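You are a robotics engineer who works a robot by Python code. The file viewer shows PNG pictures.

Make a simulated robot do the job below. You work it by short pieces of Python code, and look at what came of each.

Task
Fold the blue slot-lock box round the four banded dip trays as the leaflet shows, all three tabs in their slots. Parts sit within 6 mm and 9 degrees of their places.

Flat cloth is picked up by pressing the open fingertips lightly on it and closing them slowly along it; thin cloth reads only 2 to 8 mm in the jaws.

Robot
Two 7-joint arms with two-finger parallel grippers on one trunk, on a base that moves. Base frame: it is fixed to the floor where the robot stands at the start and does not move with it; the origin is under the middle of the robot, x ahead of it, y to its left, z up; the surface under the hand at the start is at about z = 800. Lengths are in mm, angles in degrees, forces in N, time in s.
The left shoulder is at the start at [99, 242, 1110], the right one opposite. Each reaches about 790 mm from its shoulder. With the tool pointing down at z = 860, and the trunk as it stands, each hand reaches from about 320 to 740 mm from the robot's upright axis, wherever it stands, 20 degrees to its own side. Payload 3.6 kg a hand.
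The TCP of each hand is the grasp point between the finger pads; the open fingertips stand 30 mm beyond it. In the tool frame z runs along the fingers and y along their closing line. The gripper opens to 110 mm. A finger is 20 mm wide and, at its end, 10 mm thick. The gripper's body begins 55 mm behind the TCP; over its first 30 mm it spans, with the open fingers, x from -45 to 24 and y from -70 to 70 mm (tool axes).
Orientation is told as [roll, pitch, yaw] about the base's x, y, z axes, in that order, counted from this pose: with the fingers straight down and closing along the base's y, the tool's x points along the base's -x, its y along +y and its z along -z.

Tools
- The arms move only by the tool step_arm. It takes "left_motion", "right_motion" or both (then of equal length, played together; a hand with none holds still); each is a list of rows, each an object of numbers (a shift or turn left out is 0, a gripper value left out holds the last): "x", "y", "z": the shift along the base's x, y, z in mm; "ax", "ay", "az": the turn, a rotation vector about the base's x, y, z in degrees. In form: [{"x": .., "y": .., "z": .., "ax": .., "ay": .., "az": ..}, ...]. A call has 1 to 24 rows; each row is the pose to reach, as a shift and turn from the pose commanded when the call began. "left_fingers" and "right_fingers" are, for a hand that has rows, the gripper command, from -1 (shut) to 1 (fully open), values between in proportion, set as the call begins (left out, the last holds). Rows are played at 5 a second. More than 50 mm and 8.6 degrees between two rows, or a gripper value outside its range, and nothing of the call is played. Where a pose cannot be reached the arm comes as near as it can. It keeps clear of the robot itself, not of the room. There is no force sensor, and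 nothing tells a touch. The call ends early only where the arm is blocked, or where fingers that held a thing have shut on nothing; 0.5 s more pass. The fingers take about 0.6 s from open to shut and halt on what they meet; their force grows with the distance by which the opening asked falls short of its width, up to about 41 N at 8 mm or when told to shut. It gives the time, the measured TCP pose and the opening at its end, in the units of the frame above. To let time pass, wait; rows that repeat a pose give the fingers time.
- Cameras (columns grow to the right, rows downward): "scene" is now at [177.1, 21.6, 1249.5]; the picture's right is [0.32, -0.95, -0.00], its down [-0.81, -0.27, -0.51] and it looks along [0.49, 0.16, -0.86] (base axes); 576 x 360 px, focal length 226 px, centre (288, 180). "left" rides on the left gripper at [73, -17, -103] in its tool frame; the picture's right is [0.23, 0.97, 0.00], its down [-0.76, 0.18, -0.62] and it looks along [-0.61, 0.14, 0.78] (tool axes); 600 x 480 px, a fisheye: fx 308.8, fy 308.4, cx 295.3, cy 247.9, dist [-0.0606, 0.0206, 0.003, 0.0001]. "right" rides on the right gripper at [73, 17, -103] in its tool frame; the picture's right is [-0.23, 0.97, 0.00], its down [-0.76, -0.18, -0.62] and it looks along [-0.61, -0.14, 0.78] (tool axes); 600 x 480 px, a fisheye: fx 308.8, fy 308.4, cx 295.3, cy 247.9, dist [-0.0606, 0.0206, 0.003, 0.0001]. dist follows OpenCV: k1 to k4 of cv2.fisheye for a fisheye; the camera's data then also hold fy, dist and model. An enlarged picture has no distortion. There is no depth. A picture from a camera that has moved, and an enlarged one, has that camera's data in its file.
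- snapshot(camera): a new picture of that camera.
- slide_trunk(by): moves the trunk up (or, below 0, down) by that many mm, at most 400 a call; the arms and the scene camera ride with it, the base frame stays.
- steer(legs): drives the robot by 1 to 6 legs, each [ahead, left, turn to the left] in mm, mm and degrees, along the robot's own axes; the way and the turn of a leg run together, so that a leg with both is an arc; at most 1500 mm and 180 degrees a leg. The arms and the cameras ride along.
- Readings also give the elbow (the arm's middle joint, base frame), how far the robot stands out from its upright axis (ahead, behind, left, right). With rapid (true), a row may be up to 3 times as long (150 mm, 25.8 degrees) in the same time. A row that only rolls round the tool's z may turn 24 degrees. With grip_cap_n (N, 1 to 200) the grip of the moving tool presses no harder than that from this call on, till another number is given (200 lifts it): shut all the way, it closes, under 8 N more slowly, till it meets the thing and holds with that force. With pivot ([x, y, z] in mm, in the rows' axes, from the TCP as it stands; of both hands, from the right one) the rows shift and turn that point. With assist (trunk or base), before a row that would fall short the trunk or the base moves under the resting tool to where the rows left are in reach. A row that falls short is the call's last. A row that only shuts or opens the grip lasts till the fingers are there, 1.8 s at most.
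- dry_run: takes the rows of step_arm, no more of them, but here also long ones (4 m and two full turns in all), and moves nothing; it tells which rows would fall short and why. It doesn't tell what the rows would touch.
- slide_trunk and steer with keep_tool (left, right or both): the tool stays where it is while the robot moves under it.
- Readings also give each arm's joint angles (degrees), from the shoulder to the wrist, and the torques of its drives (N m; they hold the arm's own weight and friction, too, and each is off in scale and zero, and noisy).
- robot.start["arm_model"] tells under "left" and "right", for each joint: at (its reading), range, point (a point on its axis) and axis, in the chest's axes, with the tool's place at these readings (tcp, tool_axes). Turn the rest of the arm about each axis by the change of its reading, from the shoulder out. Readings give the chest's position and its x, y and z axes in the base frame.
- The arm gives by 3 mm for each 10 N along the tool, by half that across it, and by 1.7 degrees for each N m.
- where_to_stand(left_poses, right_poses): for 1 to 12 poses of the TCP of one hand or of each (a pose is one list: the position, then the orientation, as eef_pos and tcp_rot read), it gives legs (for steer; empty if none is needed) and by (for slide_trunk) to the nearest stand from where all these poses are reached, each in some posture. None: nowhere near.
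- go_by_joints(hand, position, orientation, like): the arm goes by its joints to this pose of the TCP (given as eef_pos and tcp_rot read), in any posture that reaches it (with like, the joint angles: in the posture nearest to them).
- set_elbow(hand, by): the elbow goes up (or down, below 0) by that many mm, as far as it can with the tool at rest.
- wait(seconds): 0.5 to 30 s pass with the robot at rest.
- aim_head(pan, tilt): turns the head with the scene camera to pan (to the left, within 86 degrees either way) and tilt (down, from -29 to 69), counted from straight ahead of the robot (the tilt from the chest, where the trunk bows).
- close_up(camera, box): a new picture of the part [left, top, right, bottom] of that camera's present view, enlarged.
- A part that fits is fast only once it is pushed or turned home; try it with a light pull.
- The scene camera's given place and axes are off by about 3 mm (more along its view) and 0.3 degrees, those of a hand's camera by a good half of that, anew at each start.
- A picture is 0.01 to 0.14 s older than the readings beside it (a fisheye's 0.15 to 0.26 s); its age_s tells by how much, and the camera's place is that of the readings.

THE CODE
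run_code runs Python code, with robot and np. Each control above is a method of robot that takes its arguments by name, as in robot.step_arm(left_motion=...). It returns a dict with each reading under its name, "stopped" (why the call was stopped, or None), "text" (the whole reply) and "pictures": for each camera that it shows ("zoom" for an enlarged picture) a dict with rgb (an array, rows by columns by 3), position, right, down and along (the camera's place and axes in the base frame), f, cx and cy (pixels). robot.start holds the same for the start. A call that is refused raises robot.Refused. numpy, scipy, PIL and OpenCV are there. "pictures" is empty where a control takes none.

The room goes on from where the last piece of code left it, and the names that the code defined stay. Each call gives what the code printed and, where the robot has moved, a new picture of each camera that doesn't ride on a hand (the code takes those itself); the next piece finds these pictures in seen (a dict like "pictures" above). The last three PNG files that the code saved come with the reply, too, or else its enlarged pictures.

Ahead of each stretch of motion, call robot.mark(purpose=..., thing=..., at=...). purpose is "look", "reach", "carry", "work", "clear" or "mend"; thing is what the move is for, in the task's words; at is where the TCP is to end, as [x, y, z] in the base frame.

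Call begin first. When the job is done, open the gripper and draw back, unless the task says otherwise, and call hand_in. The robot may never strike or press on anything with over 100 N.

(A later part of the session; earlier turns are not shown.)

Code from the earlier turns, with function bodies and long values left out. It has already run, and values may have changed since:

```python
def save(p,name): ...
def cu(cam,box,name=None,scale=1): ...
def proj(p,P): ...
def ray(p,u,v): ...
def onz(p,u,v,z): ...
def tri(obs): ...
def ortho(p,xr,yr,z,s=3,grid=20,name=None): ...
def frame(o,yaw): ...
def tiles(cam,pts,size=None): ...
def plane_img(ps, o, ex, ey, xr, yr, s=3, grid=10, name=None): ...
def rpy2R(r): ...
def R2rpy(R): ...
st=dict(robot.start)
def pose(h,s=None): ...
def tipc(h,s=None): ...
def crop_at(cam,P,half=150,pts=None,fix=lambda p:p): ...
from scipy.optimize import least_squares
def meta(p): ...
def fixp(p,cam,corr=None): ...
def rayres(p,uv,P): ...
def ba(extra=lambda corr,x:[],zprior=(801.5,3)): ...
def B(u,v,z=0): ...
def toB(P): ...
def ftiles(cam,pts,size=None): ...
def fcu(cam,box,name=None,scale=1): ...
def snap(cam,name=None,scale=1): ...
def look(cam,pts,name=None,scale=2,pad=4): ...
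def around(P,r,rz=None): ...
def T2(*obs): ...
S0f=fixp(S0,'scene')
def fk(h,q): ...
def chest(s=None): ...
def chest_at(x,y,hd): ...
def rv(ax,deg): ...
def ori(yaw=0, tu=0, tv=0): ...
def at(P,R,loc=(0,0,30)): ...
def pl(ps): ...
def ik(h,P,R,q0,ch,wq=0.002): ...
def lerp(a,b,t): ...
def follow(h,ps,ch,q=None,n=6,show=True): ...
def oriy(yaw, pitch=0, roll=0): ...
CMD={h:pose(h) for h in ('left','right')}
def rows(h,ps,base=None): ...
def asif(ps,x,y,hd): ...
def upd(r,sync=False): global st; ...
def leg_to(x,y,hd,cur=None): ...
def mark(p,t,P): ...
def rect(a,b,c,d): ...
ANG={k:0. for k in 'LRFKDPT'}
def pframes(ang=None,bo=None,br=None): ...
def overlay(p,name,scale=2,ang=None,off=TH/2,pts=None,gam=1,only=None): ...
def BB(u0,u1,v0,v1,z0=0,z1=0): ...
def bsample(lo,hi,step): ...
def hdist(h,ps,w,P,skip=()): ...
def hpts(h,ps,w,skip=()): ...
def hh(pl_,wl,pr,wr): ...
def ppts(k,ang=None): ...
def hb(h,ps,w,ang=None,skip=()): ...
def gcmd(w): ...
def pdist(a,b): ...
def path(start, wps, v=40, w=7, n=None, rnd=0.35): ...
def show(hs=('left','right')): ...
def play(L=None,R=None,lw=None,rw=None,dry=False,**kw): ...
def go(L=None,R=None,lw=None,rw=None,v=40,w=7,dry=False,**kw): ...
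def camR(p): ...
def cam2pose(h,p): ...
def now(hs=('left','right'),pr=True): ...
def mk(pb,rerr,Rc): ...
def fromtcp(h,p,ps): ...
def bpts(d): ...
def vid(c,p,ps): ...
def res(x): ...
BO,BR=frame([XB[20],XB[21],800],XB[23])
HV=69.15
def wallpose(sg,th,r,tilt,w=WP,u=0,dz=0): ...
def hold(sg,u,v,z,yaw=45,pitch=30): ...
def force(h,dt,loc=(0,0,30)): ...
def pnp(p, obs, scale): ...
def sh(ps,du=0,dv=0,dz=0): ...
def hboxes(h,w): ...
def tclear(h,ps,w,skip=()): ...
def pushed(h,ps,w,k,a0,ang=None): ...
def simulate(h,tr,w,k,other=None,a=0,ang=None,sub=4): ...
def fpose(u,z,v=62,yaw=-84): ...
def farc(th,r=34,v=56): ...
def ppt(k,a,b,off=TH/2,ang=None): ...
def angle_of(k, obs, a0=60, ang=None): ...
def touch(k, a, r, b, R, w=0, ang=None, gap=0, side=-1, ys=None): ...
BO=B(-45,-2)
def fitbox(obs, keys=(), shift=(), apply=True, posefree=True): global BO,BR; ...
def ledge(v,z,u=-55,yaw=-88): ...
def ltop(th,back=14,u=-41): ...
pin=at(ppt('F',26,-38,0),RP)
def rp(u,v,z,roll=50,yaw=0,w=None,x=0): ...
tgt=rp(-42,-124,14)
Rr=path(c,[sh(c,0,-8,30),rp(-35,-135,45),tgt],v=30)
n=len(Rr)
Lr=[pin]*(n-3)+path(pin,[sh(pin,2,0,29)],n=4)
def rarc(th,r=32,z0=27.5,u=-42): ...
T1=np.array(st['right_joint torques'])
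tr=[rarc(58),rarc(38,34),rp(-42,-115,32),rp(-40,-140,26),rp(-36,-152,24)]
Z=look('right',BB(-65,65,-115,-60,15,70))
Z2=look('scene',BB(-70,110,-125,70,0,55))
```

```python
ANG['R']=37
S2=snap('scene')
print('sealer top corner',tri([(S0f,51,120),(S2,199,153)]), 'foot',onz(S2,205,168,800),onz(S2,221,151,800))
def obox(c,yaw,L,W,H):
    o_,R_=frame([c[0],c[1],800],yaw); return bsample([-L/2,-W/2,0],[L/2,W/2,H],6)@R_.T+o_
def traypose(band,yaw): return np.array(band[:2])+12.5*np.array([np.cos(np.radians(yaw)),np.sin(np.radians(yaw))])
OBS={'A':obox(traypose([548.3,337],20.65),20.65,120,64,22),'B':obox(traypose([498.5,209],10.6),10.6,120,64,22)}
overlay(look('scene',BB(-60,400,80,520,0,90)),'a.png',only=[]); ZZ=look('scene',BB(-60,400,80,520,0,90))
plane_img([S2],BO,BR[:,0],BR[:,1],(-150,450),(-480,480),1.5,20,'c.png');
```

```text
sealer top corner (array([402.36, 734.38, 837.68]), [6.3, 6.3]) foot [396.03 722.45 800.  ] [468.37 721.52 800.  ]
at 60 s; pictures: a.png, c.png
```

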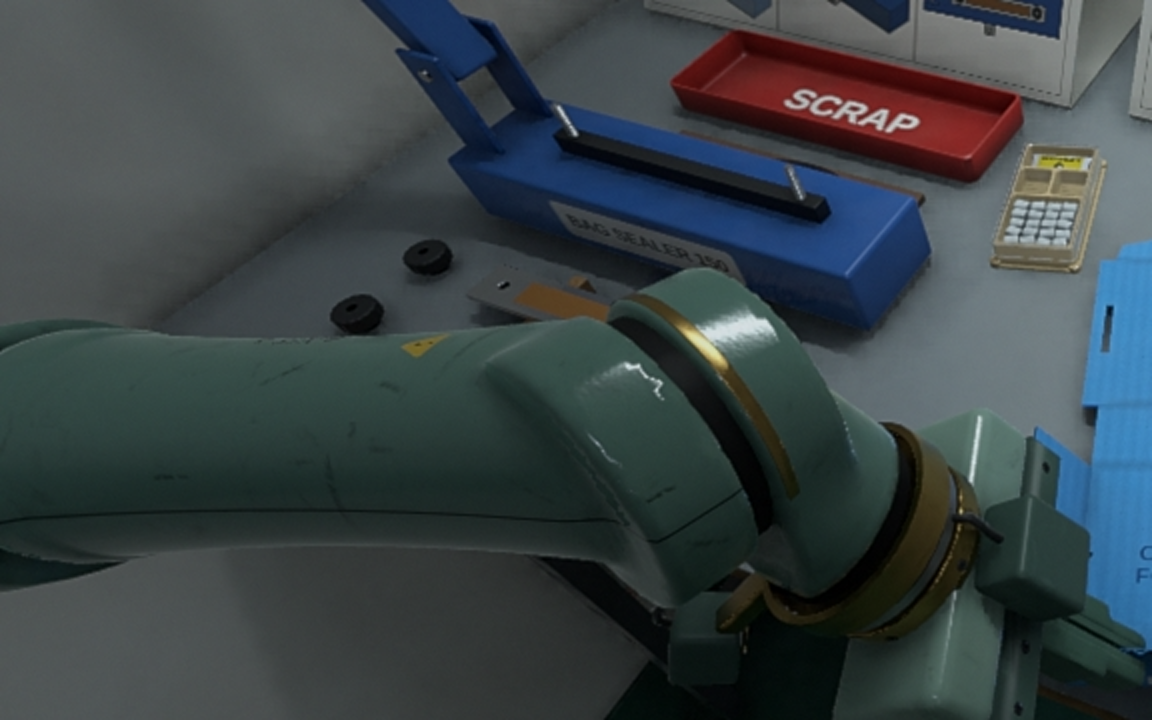

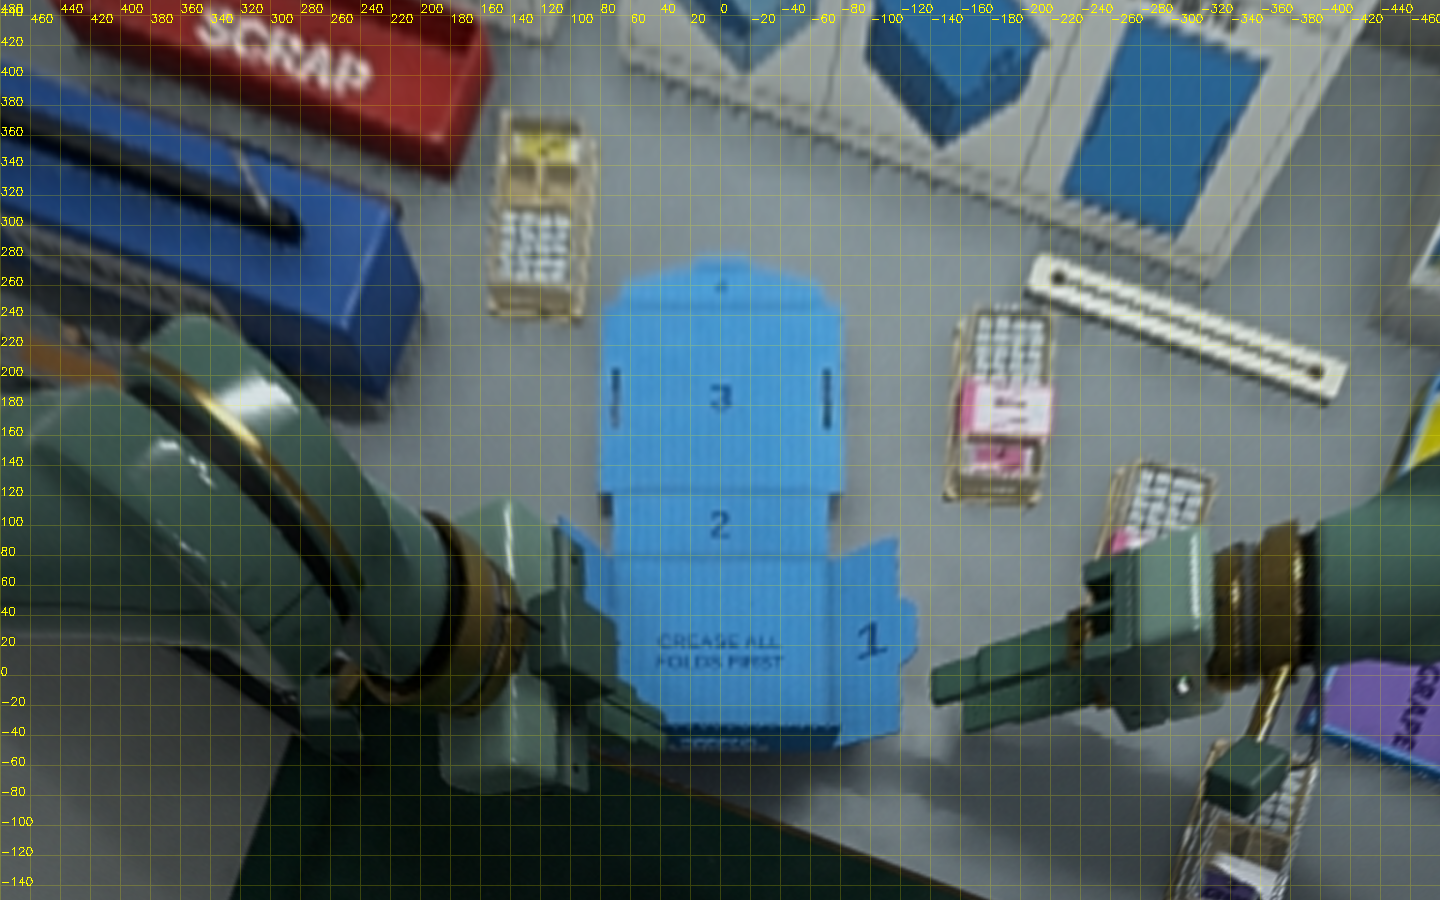

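```python
OBS['sealer']=np.vstack([obox([422,871],94.5,300,78,50),obox([423,860],94.5,190,20,78)])
OBS['bar']=obox([322,850],94.5,180,40,25); OBS['lemon']=obox(B(293,118),28,122,66,22); OBS['grape']=obox([369,82],7,122,66,22)
OBS['display']=np.vstack([obox([578,18],4.5,250,130,25),obox([583,-48],4.5,250,6,80)])
OBS['leaflet']=np.array([[667.4+39.4*t+z*.17,669.4-419*t+z*.015,800+z] for t in np.linspace(0,1,50) for z in np.arange(0,345,8)])
def ho(h,ps,w,thr=25): return {k:d for k,P in OBS.items() for d in [hdist(h,ps,w,P)] if d[0]<thr}
BO1,BR1=BO.copy(),BR.copy()
BO=B(52,-12)     # where the blank is to be set down
pin2=sh(pin,52,-12); up2=sh(pin2,0,0,88)
def rc(u,v,z,roll=44,yaw=0): return at(B(u,v,z),ori(yaw,0,-roll),(0,10,30))   # upper tip edge of the shut right hand
pre=rc(150,-92,17); ins=rc(150,-68,17)
Rr=path(CMD['right'],[rc(70,-140,55),rc(150,-112,40),pre],v=40)
Lr=path(CMD['left'],[up2],n=len(Rr))
for p in Rr+[ins]: print(toB(p[0]).round(),tclear('right',p,0),ho('right',p,0))
def lh(u,v,z,yaw=-76,pt=45): return at(B(u,v,z),oriy(yaw,pt),(10,0,30))
HL=lh(69,60,1.5)
print('holder',ho('left',HL,0),tclear('left',HL,0,skip=('f+','f-','F+','F-')),[(a,hb('left',HL,0,{'D':a})) for a in (100,115,125)])
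RR=ori(0,0,-44)
for a,r,b in ((60,38,-62),(90,36,-50),(122,35,-40),(150,35,-30),(171,35,-30)):
    p=touch('D',a,r,b,RR); print(a,hb('right',p,0,{'D':a}),ho('right',p,0),hh(HL,0,p,0))
play(Lr+[pin2,HL],Rr+[ins,touch('D',90,36,-50,RR),touch('D',171,35,-30,RR)],dry=True)
```

```text
[ -70. -152.   60.] 32.7 {}
[ -34. -156.   62.] 34.9 {}
[   2. -160.   65.] 37.0 {}
[  38. -164.   67.] 39.2 {'A': (21.6, 'f-')}
[  74. -164.   67.] 39.0 {'A': (17.0, 'f-')}
[ 109. -155.   62.] 33.9 {'A': (12.0, 'f-')}
[ 142. -143.   56.] 27.4 {'A': (12.0, 'f-')}
[ 150. -128.   41.] 12.2 {'A': (7.8, 'F-')}
[ 150. -120.   32.] 3.1 {'A': (6.3, 'body')}
[150. -96.  32.] 3.1 {'A': (6.1, 'body')}
holder {} 19.9 [(100, {'base': (1.0, 'f-'), 'L': (0.9, 'F+'), 'K': (0.8, 'f-'), 'D': (4.1, 'box'), 'P': (13.0, 'box')}), (115, {'base': (1.0, 'f-'), 'L': (0.9, 'F+'), 'K': (0.8, 'f-'), 'D': (5.8, 'box'), 'P': (6.8, 'box')}), (125, {'base': (1.0, 'f-'), 'L': (0.9, 'F+'), 'K': (0.8, 'f-'), 'D': (-0.6, 'F+')})]
60 {'D': (-6.6, 'F+')} {'A': (23.5, 'body')} ((115.2, 'f+'), 'f+')
90 {'D': (-3.6, 'body'), 'P': (-0.9, 'body')} {} ((99.6, 'f+'), 'f+')
122 {'D': (0.2, 'f-')} {} ((86.0, 'f+'), 'f+')
150 {'D': (0.3, 'f-')} {'A': (23.9, 'body')} ((70.3, 'f-'), 'f+')
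171 {'base': (7.3, 'f-'), 'K': (6.8, 'f-'), 'D': (0.2, 'f-')} {'A': (10.7, 'body')} ((67.0, 'f-'), 'f+')
12 rows; right hand would fall short: row 6, 7, 8, 9, 10, 11 (row 6: joint 7 at its end (1 is at the shoulder); short by 28.0 mm and 0.0 degrees; another posture of the arm reaches the last pose; with assist the robot looks for a place from which the rows are in reach)
at 60 s; pictures: scene
```

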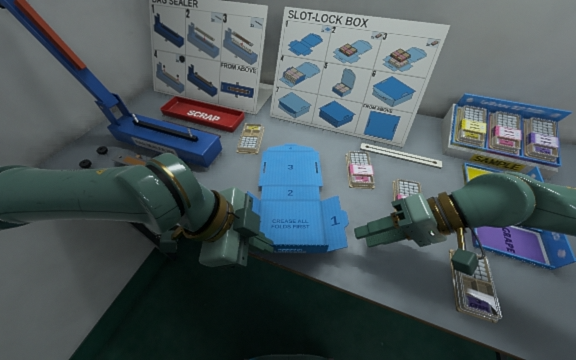

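```python
def test(h,ps,q=None):
    follow(h,ps,chest(),q,n=4)
for yaw,tu in ((-25,8),(-35,10)):
    RR=ori(yaw,tu,-44); print(yaw,tu)
    ps=[at(B(150,-75,12),RR),touch('D',90,36,-60,RR),touch('D',171,35,-40,RR),at(B(135,-30,150),ori(0,0,-40)),at(B(95,-30,115),ori(0,-15,-40))]
    test('right',ps)
    print(ho('right',ps[0],0),tclear('right',ps[0],0))
    for a,r,b in ((60,38,-72),(90,36,-60),(122,35,-50),(150,35,-40),(171,35,-40)):
        p=touch('D',a,r,b,RR); print(a,hb('right',p,0,{'D':a}),ho('right',p,0))
print('tab')
for y in (0,20,45):
  for rl in (0,-90):
    test('right',[at(B(85,0,125),BR@rv([0,0,1],y)@BR.T@ori(rl,0,-90))])
test('left',[HL,at(B(114,55,95),oriy(-90,55)),at(B(104,40,132),BR@rv([0,0,1],-30)@BR.T@ori(0,0,90))])
```

```text
-25 8
right [  91.   28.  -96.   58.  -68.   75. -159.] 0.0 0.0 [ -81. -346.  246.]
right [  92.   33.  -94.   71.  -71.   70. -148.] 0.0 0.0 [ -90. -370.  255.]
right [  89.   37.  -94.   85.  -75.   61. -137.] 0.0 0.0 [-103. -388.  243.]
right [ 104.   32.  -90.   78.  -80.   73. -160.] 0.0 0.0 [ -81. -363.  315.]
right [ 100.   42.  -92.  103.  -97.   53. -142.] 0.0 0.0 [-110. -411.  296.]
{'A': (5.3, 'body')} 2.2
60 {'D': (-2.3, 'f+')} {'A': (20.6, 'body')}
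90 {'D': (0.5, 'f-')} {}
122 {'D': (0.6, 'f-')} {}
150 {'K': (14.7, 'f-'), 'D': (0.3, 'f-')} {'A': (18.2, 'body')}
171 {'base': (11.3, 'f-'), 'K': (4.7, 'f-'), 'D': (0.2, 'f-')} {'A': (8.5, 'body')}
-35 10
right [  91.   27.  -97.   55.  -66.   77. -150.] 0.0 0.0 [ -77. -339.  248.]
right [  93.   32.  -96.   69.  -68.   71. -140.] 0.0 0.0 [ -86. -364.  260.]
right [  91.   36.  -97.   83.  -71.   61. -129.] 0.0 0.0 [ -99. -384.  249.]
right [ 105.   32.  -92.   78.  -78.   72. -161.] 0.0 0.0 [ -82. -363.  320.]
right [ 101.   42.  -94.  103.  -95.   52. -142.] 0.0 0.0 [-110. -411.  301.]
{'A': (8.3, 'body'), 'leaflet': (16.0, 'w2')} 2.0
60 {'D': (-1.1, 'f-')} {'A': (23.1, 'body')}
90 {'D': (0.2, 'f-')} {}
122 {'D': (0.4, 'f-')} {}
150 {'K': (14.7, 'f-'), 'D': (0.3, 'f-')} {'A': (21.3, 'body')}
171 {'base': (12.1, 'f-'), 'K': (5.2, 'f-'), 'D': (0.4, 'f-')} {'A': (11.8, 'body')}
tab
right [  44.   24.  -29.   93.  -90.   69. -170.] 28.7 28.7 [-188. -339.   75.]
right [  76.   39.  -83.   84.  -21.   53. -121.] 0.0 0.0 [-129. -401.  196.]
right [  53.   23.  -33.   86.  -90.   83. -170.] 74.5 74.5 [-155. -331.  100.]
right [  83.   25.  -88.   57.  -36.   93. -134.] 0.0 0.0 [ -86. -333.  209.]
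right [  59.   19.  -36.   78.  -90.   98. -170.] 135.1 135.1 [-130. -309.  118.]
right [  84.    2.  -77.   16.  -89.  152. -170.] 26.5 26.5 [ -65. -210.  216.]
left [ 70.  39. -73. 100.  97. -56. -11.] 0.0 0.0 [-145.  432.  175.]
left [ 75.  33. -62.  83. 129. -74. -36.] 0.0 0.0 [-118.  406.  192.]
left [  81.   -1.  -14.   11.  162. -154.   52.] 4.1 4.1 [-68. 244. 218.]
at 60 s; pictures: none, as the robot has not moved
```

```python
def hz(sg,y,rl,el=0): return BR@rv([0,0,1],sg*y)@BR.T@ori(rl,0,sg*(90-el))
q0=[100,42,-92,103,-97,53,-142]
for y in (0,20,45):
  for rl in (0,-45,-90):
    print(y,rl,end=' '); test('right',[at(B(85,0,125),hz(-1,y,rl))],q0)
for y in (15,35): test('left',[HL,at(B(114,55,95),oriy(-90,55)),at(B(104,40,132),hz(1,y,0))])
```

```text
0 0 right [  44.   24.  -29.   93.  -90.   69. -170.] 28.7 28.7 [-188. -339.   75.]
0 -45 right [  62.   36.  -61.   84.  -47.   58. -152.] 0.0 0.0 [-150. -387.  145.]
0 -90 right [  67.   38.  -70.   84.  -36.   55. -112.] 0.0 0.0 [-142. -395.  166.]
20 0 right [  46.   38.  -48.  104.  -65.   28. -168.] 0.0 0.0 [-203. -401.  104.]
20 -45 right [  52.   41.  -57.  104.  -51.   23. -131.] 0.0 0.0 [-192. -414.  126.]
20 -90 right [ 57.  44. -64. 104. -35.  20. -97.] 0.0 0.0 [-183. -422.  144.]
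45 0 right [  27.   26.  -35.  119. -160.   27.  -93.] 0.0 0.0 [-270. -345.   35.]
45 -45 right [  23.   21.  -30.  119. -152.   31.  -61.] 0.0 0.0 [-284. -322.   22.]
45 -90 right [ 61.  44. -78. 119. -30. -32. -78.] 0.0 0.0 [-178. -423.  151.]
left [ 70.  39. -73. 100.  97. -56. -11.] 0.0 0.0 [-145.  432.  175.]
left [ 75.  33. -62.  83. 129. -74. -36.] 0.0 0.0 [-118.  406.  192.]
left [ 55.  38. -54.  94. 148. -37.  17.] 0.0 0.0 [-180.  431.  129.]
left [ 70.  39. -73. 100.  97. -56. -11.] 0.0 0.0 [-145.  432.  175.]
left [ 75.  33. -62.  83. 129. -74. -36.] 0.0 0.0 [-118.  406.  192.]
left [ 59.  45. -69. 111. 142.   6.   3.] 0.0 0.0 [-187.  457.  150.]
at 60 s; pictures: none, as the robot has not moved
```

```python
RR=ori(-28,8,-44)
pre=at(B(151,-98,13.5),RR); ins=at(B(151,-75,13.5),RR)
Rr=path(CMD['right'],[at(B(70,-148,48),RR),at(B(151,-118,36),RR),pre],v=40)
up2=sh(pin2,0,0,92); Lr=path(CMD['left'],[up2],n=len(Rr))
for p in Rr+[ins]: print(toB(p[0]).round(),tclear('right',p,0),ho('right',p,0))
play(Lr,Rr+[ins],dry=True)
```

```text
[ -73. -152.   60.] 32.0 {}
[ -44. -155.   62.] 32.9 {}
[ -15. -159.   64.] 33.9 {}
[  15. -162.   65.] 35.1 {}
[  44. -165.   67.] 36.5 {'A': (20.5, 'f-')}
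[  78. -165.   68.] 36.4 {'A': (14.6, 'f-')}
[ 112. -154.   64.] 32.3 {'A': (10.9, 'f-')}
[ 146. -142.   58.] 27.2 {'A': (11.3, 'f-'), 'leaflet': (22.7, 'w2')}
[ 154. -127.   44.] 12.6 {'A': (8.7, 'F-'), 'leaflet': (18.0, 'w2')}
[ 154. -119.   35.] 3.6 {'A': (6.9, 'body'), 'leaflet': (19.0, 'w2')}
[154. -96.  35.] 3.6 {'A': (7.4, 'body')}
11 rows; every row is in reach
at 60 s; pictures: scene
```

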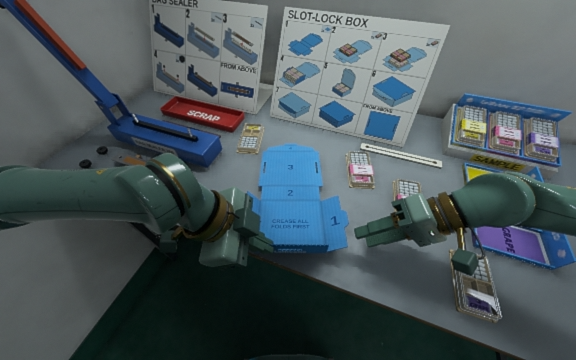

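```python
def hcorn(h,k,ps=None,w=40):
    ps=ps or pose(h); lo,hi=hboxes(h,w)[k]; return bsample(lo,hi,1e3)@ps[1].T+ps[0]
c,C=chest(); J=fk('right',st['right_joint angles'])[2]@C.T+c
Z=fcu('scene',[330,150,576,300]); overlay(Z,'a.png',only=[],pts=np.vstack([hcorn('right','w2'),hcorn('right','box'),hcorn('right','cam'),J[4:]]));
```

```text
at 60 s; pictures: a.png
```

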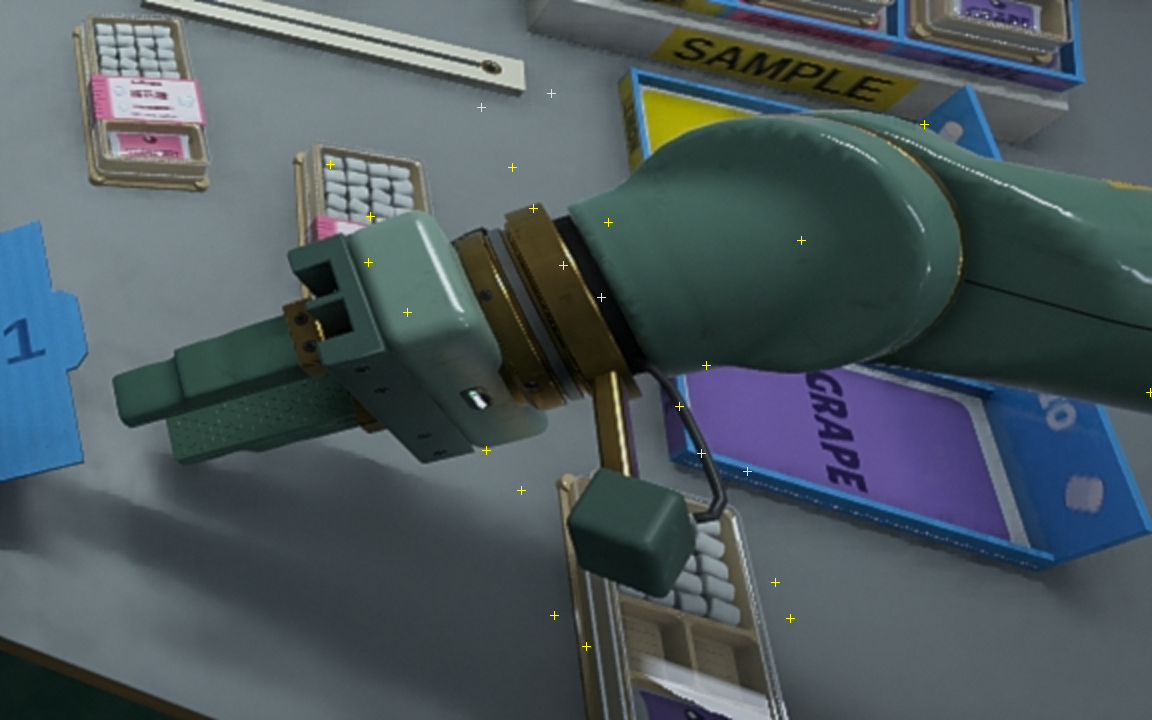

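```python
mark('reach','lid of the box',pre[0]); play(Lr,Rr,rw=2)
Z=look('right',BB(100,200,-110,-60,0,50)); overlay(Z,'a.png',1.5,gam=.7,only=[])
Z2=look('scene',BB(-70,275,-125,125,0,90)); overlay(Z2,'b.png',2,gam=.7,only=[]);
```

```text
["left joints allow a turn about the tool's z of: [200.0, -160.0]", "right joints allow a turn about the tool's z of: [350.0, -10.0]"]
left tcp(box) [-66.22  53.07 144.1 ] err [-0.12  0.07 -0.56] rot err [ 0.15 -0.04  0.19] w 1.0 q [ 92.  39. -78. 129. 108. -82.  22.]
right tcp(box) [ 151.6  -118.83   34.8 ] err [-2.41  0.01 -0.07] rot err [-0.21  0.11  0.23] w 0.2 q [  92.   31.  -97.   59.  -66.   76. -158.]
at 63 s; pictures: scene, a.png, b.png
```

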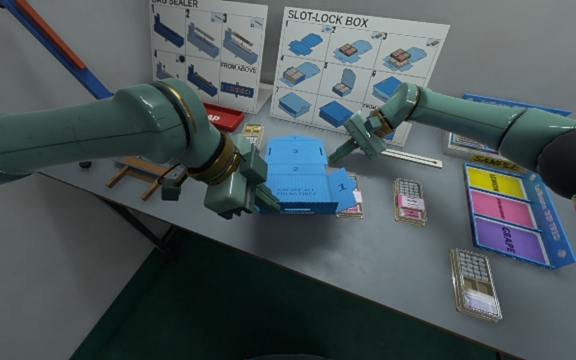

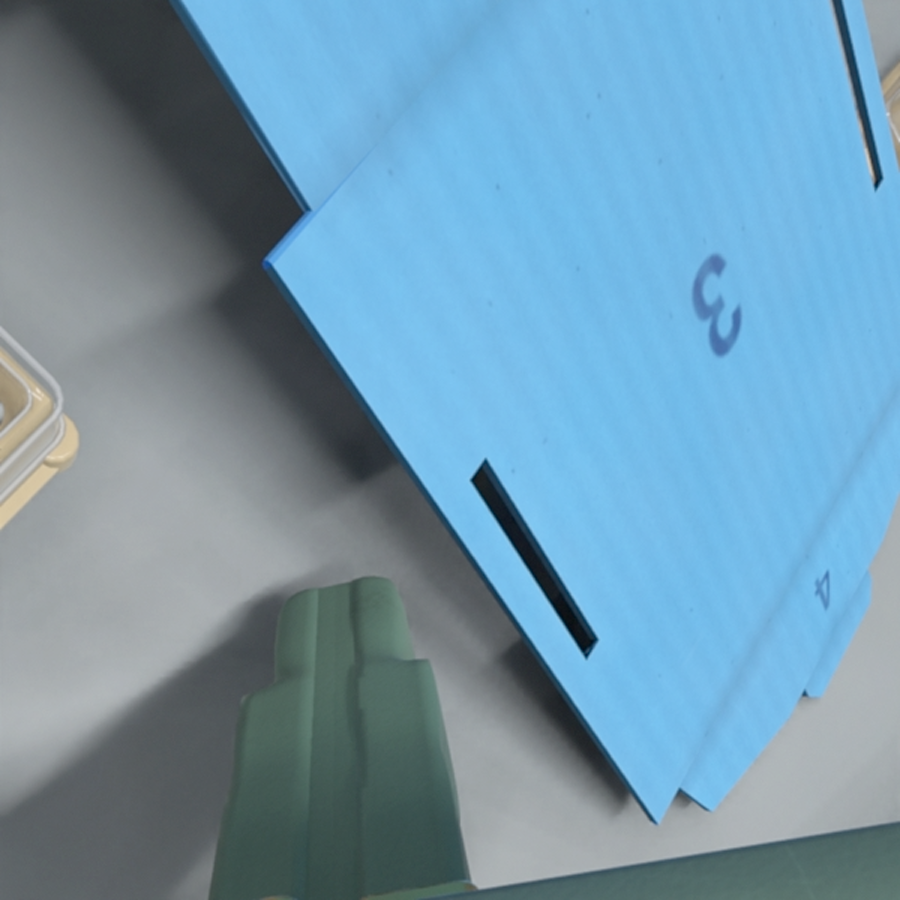

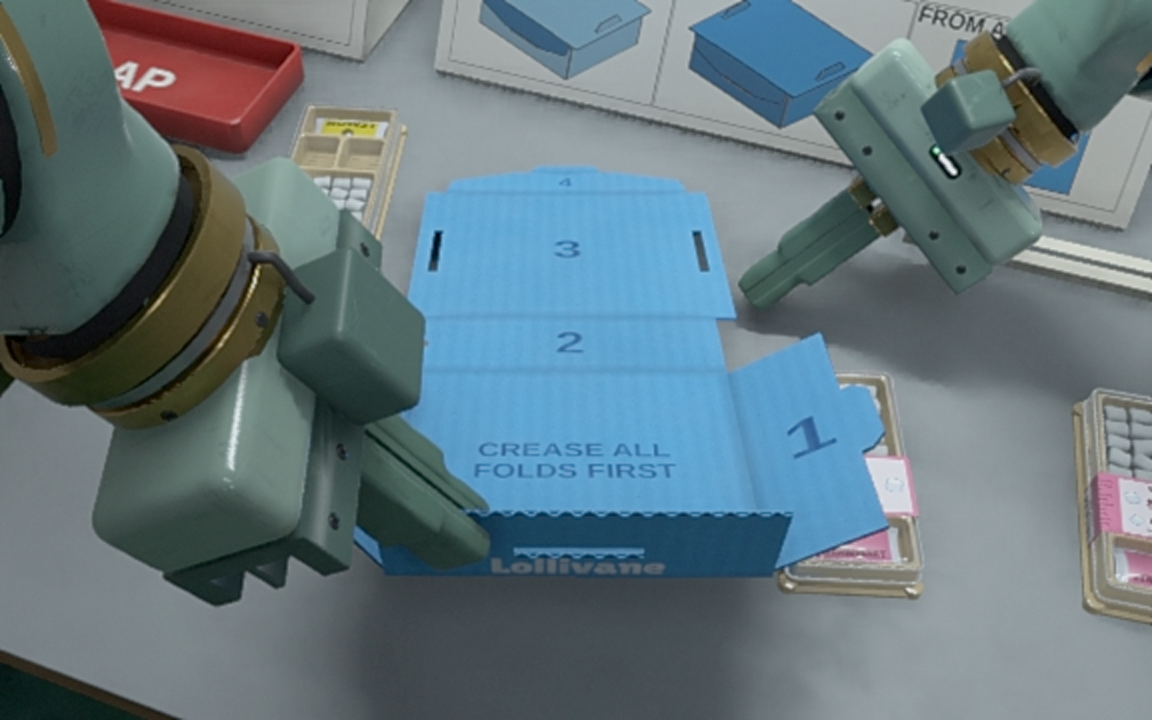

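```python
def TT(*obs):
    X,e=tri([(p,u/s,v/s) for p,s,(u,v) in obs]); return toB(X),e
print(TT((Z,1.5,(273,267)),(Z2,2,(736,319))),TT((Z,1.5,(660,823)),(Z2,2,(707,194))))
```

```text
(array([103.03, -80.69,  44.13]), [0.4, 0.4]) (array([230.07, -82.19,  10.23]), [1.0, 1.0])
at 63 s; pictures: none, as the robot has not moved
```

```python
ins=at(B(151,-77,13.5),RR)
Rr=path(CMD['right'],[ins],n=3); Lr=[up2]*2+path(up2,[sh(pin2,0,0,.3)],v=25)
mark('carry','blank, lid resting on the right finger',pin2[0]); play(Lr,Rr)
out=sh(pin2,-1.5,14,32)
mark('clear','front wall of the box',out[0]); play([pin2,lerp(pin2,out,.1),lerp(pin2,out,.55),out],lw=18)
Z=look('right',BB(60,240,-110,-40,0,50)); overlay(Z,'a.png',1.5,gam=.7,only=[])
Z2=look('scene',BB(-70,275,-125,125,0,50)); overlay(Z2,'b.png',2,gam=.7)
Z3=look('left',BB(-70,275,-70,110,0,50)); overlay(Z3,'c.png',1.5,gam=.7);
```

```text
["left joints allow a turn about the tool's z of: [180.0, -150.0]", "right joints allow a turn about the tool's z of: [350.0, -10.0]"]
left tcp(box) [-66.96  54.08  53.7 ] err [-0.86  1.08  0.74] rot err [ 0.05 -0.03  0.19] w 1.0 q [ 78.  39. -83. 127.  91. -76.  16.]
right tcp(box) [153.08 -98.02  36.6 ] err [-0.92 -0.18  1.73] rot err [-0.21  0.11  0.23] w 0.2 q [  92.   29.  -97.   58.  -66.   74. -156.]
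["left joints allow a turn about the tool's z of: [190.0, -150.0]"]
left tcp(box) [-67.5   67.44  84.6 ] err [ 0.11  0.44 -0.06] rot err [ 0.15 -0.12  0.24] w 17.4 q [ 83.  42. -81. 130.  97. -78.  16.]
at 67 s; pictures: scene, a.png, b.png, c.png
```

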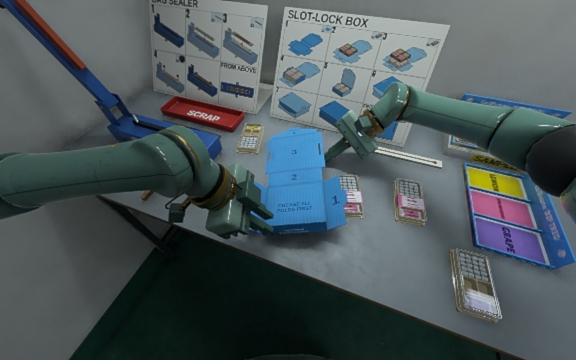

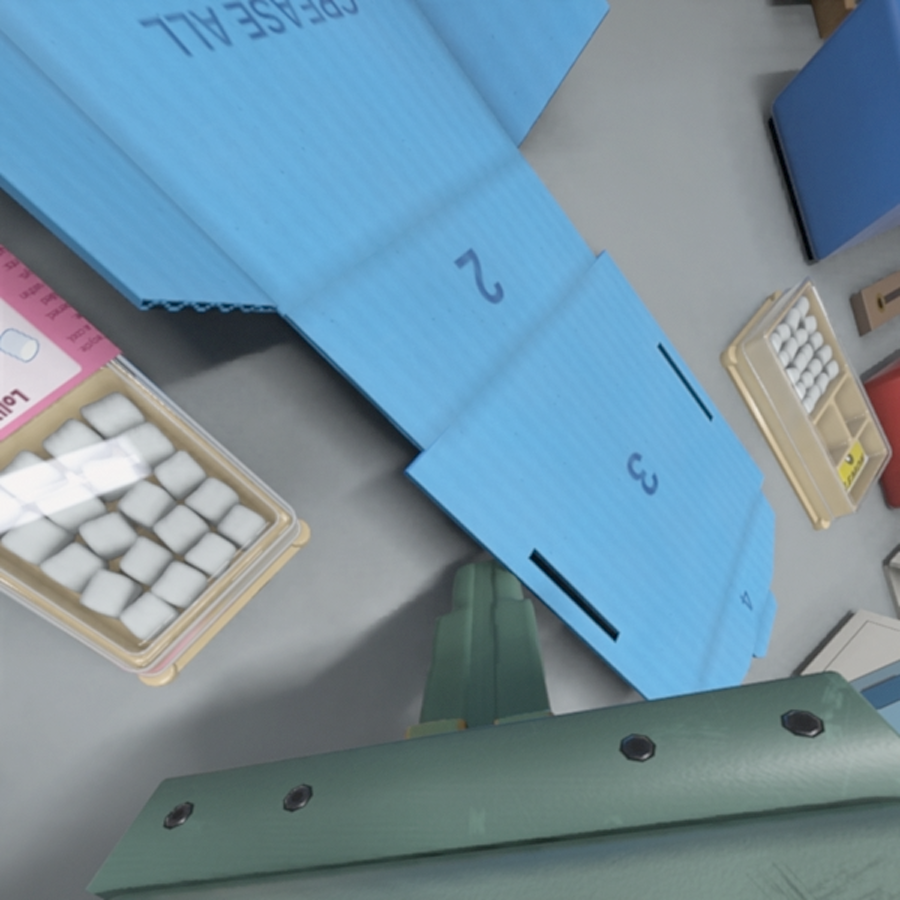

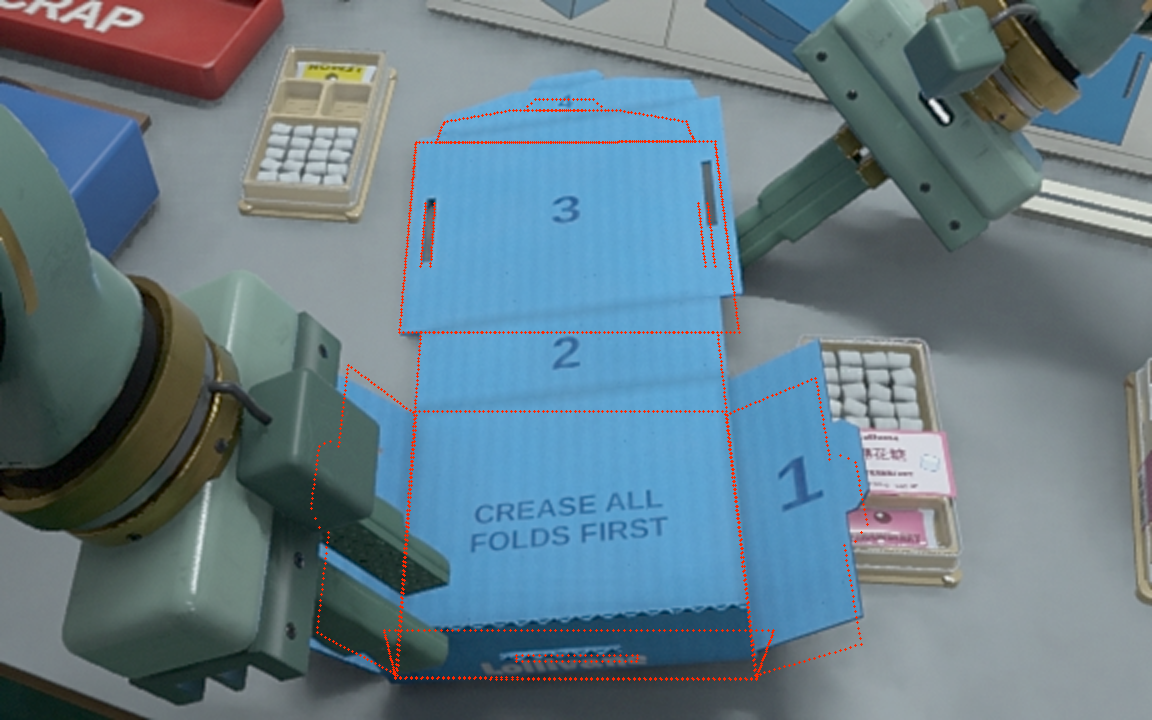

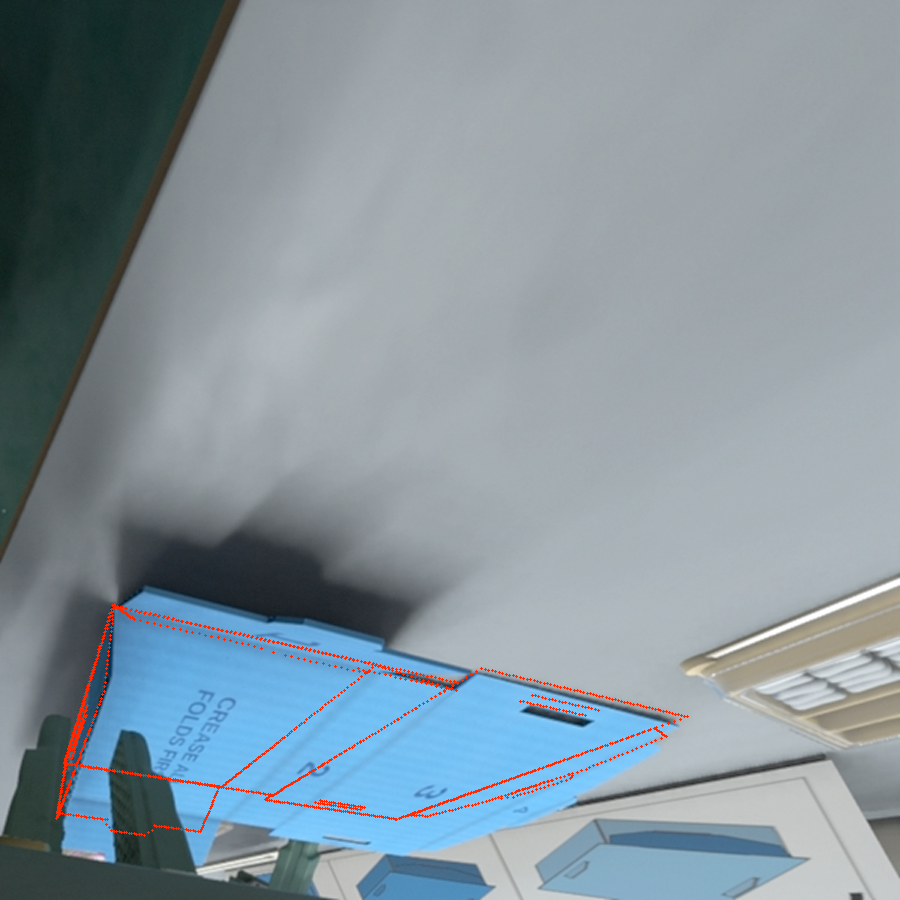

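```python
now(('left',)); pl_,Rl_=pose('left')
Za=look('scene',np.vstack([hcorn('left','box'),hcorn('left','body'),hcorn('left','cam')])); Zb=look('right',hcorn('left','box'))
bx=bsample([-56,-21,-118],[-26,21,-76],1e3)@Rl_.T+pl_
overlay(Za,'a.png',only=[],pts=bx,gam=.7); overlay(Zb,'b.png',1.5,only=[],pts=bx,gam=.7);
```

```text
left tcp(box) [-67.04  66.6   84.32] err [ 0.56 -0.4  -0.34] rot err [ 0.19 -0.11  0.19] w 17.4 q [ 83.  42. -81. 130.  97. -78.  16.]
at 67 s; pictures: a.png, b.png
```

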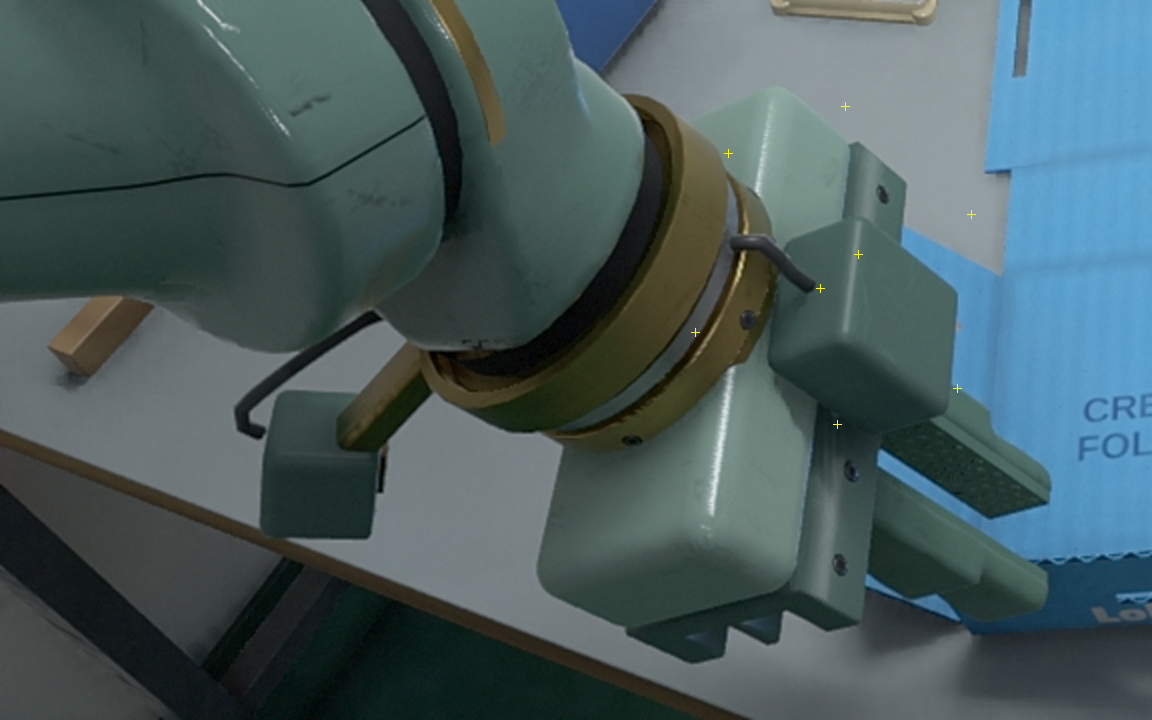

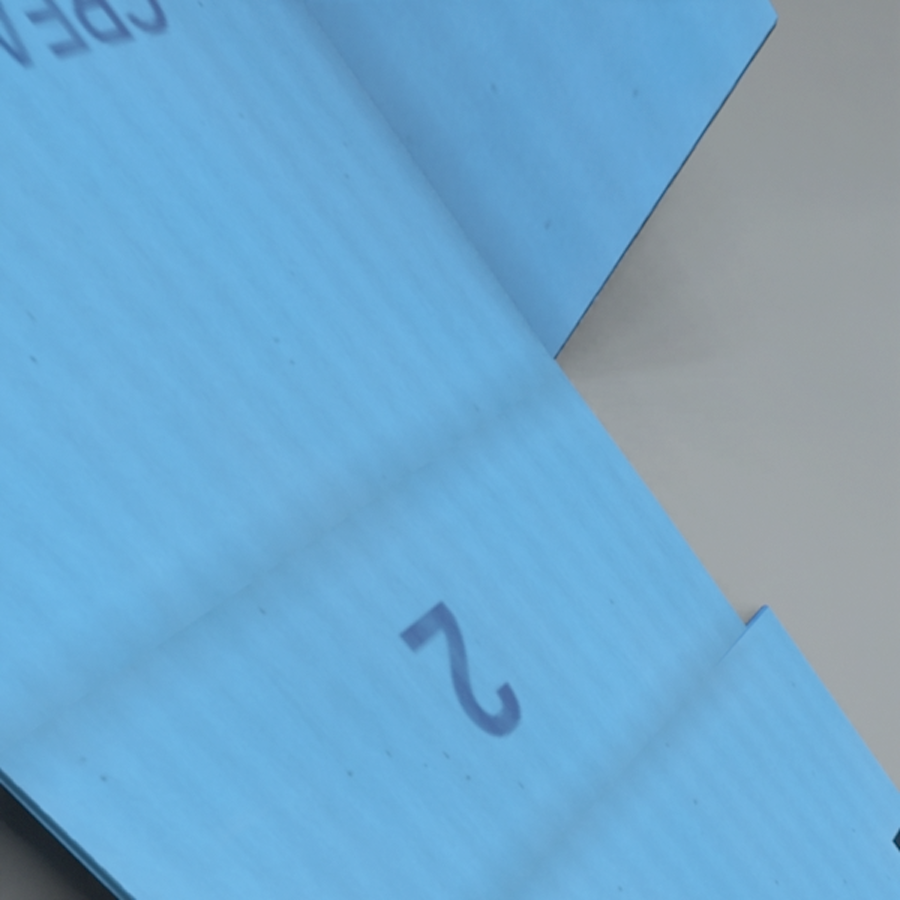

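```python
f=lambda x:np.concatenate([rayres(Za,np.array(q)/2,pl_+Rl_@[-x[0],s*x[1],z]) for q,s,z in (((864,218),1,x[2]),((849,335),-1,x[2]),((958,290),1,x[3]),((946,414),-1,x[3]))])
s=least_squares(f,[50,16,-100,-70]); print(s.x,abs(s.fun).max())
f=lambda x:np.concatenate([rayres(Za,np.array(q)/2,pl_+Rl_@[-x[0],s*x[1],z]) for q,s,z in (((906,181),1,x[2]),((862,622),-1,x[2]))])
s=least_squares(f,[24,60,-55]); print(s.x,abs(s.fun).max())
f=lambda x:np.concatenate([rayres(Za,np.array(q)/2,pl_+Rl_@[-x[0],s*x[1],z]) for q,s,z in (((777,86),1,x[2]),((708,535),-1,x[2]),((850,146),1,x[3]),((793,592),-1,x[3]))])
s=least_squares(f,[24,60,-100,-70]); print(s.x,abs(s.fun).max())
```

```text
[ 41.92  14.72 -93.67 -60.53] 0.8272008448418546
[ 20.59  55.39 -56.18] 0.24567364326260588
[  18.59   54.26 -100.32  -74.77] 1.0945102414588348
at 67 s; pictures: none, as the robot has not moved
```

```python
def hboxes(h,w):
    s=-1 if h=='left' else 1; a=w/2; yb=max(57,a+16)
    return {'f+':([-10,a,8],[10,a+10,30]),'f-':([-10,-a-10,8],[10,-a,30]),'F+':([-10,a,-55],[10,a+14,8]),'F-':([-10,-a-14,-55],[10,-a,8]),
     'body':([-23,-yb,-85],[23,yb,-55]),'up':([-24,-58,-102],[24,58,-75]),'box':([-45,-17,-96],[-22,17,-58]),'wrist':([-37,-37,-150],[37,37,-100]),'w2':([-45,-45,-240],[45,45,-150]),'cam':([59,s*19-20,-138],[104,s*19+20,-92])}
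WH=30
def lh(u,v,z,yaw=-78,pt=45): return at(B(u,v,z),oriy(yaw,pt),(10,WH/2+5,30))
HL=lh(75,50,1.5)
print('holder',ho('left',HL,WH),tclear('left',HL,WH,skip=('f+','f-','F+','F-')),toB(tipc('left',{'left_eef_pos':HL[0],'left_tcp_rot':R2rpy(HL[1]),'left_gripper_width':WH})))
for a in (100,110,118,122): print(a,hb('left',HL,WH,{'D':a}))
Lr=path(CMD['left'],[lh(55,44,48,-82,38),lh(75,48,20)],v=35)+[lh(75,49.5,10),lh(75,50,3),lh(75,50,-2),lh(75,50,-5.5)]
for p in Lr: print(toB(p[0]).round(),hb('left',p,WH),ho('left',p,WH))
Rr=[ins]*(len(Lr)-4)+[sh(ins,-2,0,1),sh(ins,-5,0,3),sh(ins,-8,0,5),sh(ins,-10,0,7)]
simulate('right',Rr[-5:],0,'D')
play(Lr,Rr,dry=True)
```

```text
holder {} 21.3 [[40.76 42.72  1.5 ]
 [43.71 28.89 15.64]
 [70.11 48.96  1.5 ]
 [73.05 35.13 15.64]]
100 {'base': (0.8, 'f-'), 'L': (7.5, 'body'), 'K': (0.8, 'f+'), 'D': (12.4, 'body')}
110 {'base': (0.8, 'f-'), 'L': (7.5, 'body'), 'K': (0.8, 'f+'), 'D': (3.7, 'box')}
118 {'base': (0.8, 'f-'), 'L': (7.5, 'body'), 'K': (0.8, 'f+'), 'D': (-6.1, 'box'), 'P': (9.7, 'box')}
122 {'base': (0.8, 'f-'), 'L': (7.5, 'body'), 'K': (0.8, 'f+'), 'D': (-7.4, 'box'), 'P': (5.3, 'box')}
[-52.  65.  84.] {'F': (6.9, 'f-')} {}
[-22.  60.  82.] {} {}
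[ 9. 55. 79.] {} {}
[38. 53. 71.] {} {}
[48. 56. 56.] {} {}
[52. 58. 48.] {} {}
[52. 59. 38.] {'base': (9.3, 'f-'), 'K': (9.3, 'f+')} {}
[52. 60. 31.] {'base': (2.3, 'f-'), 'L': (9.0, 'body'), 'K': (2.3, 'f+')} {}
[52. 60. 26.] {'base': (-1.8, 'f-'), 'L': (4.0, 'body'), 'K': (-1.8, 'f+')} {}
[52. 60. 23.] {'base': (-4.2, 'f-'), 'L': (1.0, 'body'), 'K': (-3.9, 'f+')} {}
[154. -98.  35.] D 0 table 3.6 {'D': (7.1, 'f-')} 
[152. -98.  36.] D 0 table 4.6 {'D': (7.9, 'f-')} 
[149. -98.  38.] D 0 table 6.6 {'D': (9.5, 'f-')} 
[146. -98.  40.] D 0 table 8.6 {'D': (10.9, 'f-')} 
[144. -98.  42.] D 0 table 10.6 {'D': (12.5, 'f-')} 
10 rows; every row is in reach
at 67 s; pictures: scene
```

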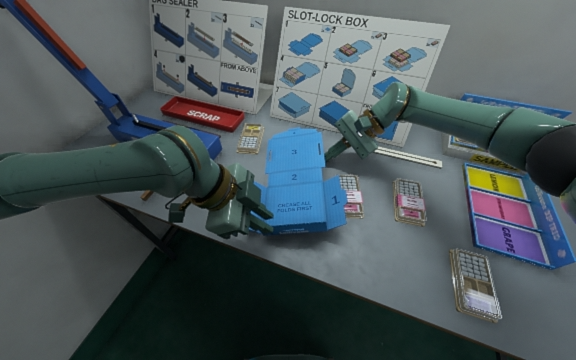

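```python
def lh(u,v,z,yaw=-80,pt=38): return at(B(u,v,z),oriy(yaw,pt),(10,WH/2+5,30))
Lr=path(CMD['left'],[lh(62,36,56,-84,35),lh(86,33,26)],v=35)+[lh(86,33,z) for z in (15,7,1,-3,-4.5)]
for p in Lr: print(toB(p[0]).round(),hb('left',p,WH),ho('left',p,WH))
print(hb('left',lh(86,33,1.5),WH,{'D':92}))
Rr=[ins]*(len(Lr)-3)+[sh(ins,-1,1,0),sh(ins,-3,2,1),sh(ins,-5,2,2)]
mark('work','hold the back wall flat',Lr[-1][0]); play(Lr,Rr,lw=WH)
Z=look('right',BB(60,200,-100,-40,0,70)); overlay(Z,'a.png',1.5,gam=.7,ang={'D':45})
Z2=look('scene',BB(-70,220,-125,125,0,90)); overlay(Z2,'b.png',2,gam=.7,ang={'D':45});
```

```text
[-54.  64.  85.] {'F': (8.3, 'f-')} {}
[-28.  58.  85.] {} {}
[-2. 52. 86.] {} {}
[24. 47. 86.] {} {}
[48. 42. 77.] {} {}
[59. 41. 63.] {} {}
[64. 40. 56.] {} {}
[64. 40. 45.] {'base': (14.3, 'f-'), 'K': (14.3, 'f+')} {}
[64. 40. 37.] {'base': (6.3, 'f-'), 'K': (6.3, 'f+')} {}
[64. 40. 31.] {'base': (0.4, 'f-'), 'K': (0.4, 'f+')} {}
[64. 40. 27.] {'base': (-2.2, 'f-'), 'K': (-2.5, 'f+')} {}
[64. 40. 25.] {'base': (-3.4, 'f-'), 'K': (-3.7, 'f+')} {}
{'base': (0.8, 'f-'), 'K': (0.8, 'f+'), 'D': (-9.2, 'body'), 'P': (13.8, 'wrist')}
["left joints allow a turn about the tool's z of: [160.0, -180.0]", "right joints allow a turn about the tool's z of: [350.0, -20.0]"]
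left tcp(box) [64.3  40.76 31.5 ] err [-0.16  0.81  6.2 ] rot err [-0.41 -0.55  0.11] w 29.8 q [ 74.  32. -76.  97.  97. -65.  -4.]
right tcp(box) [147.93 -97.95  36.  ] err [-1.07 -2.11 -0.87] rot err [-0.33  0.05 -0.03] w 0.2 q [  92.   29.  -97.   61.  -67.   73. -155.]
at 69 s; pictures: scene, a.png, b.png
```

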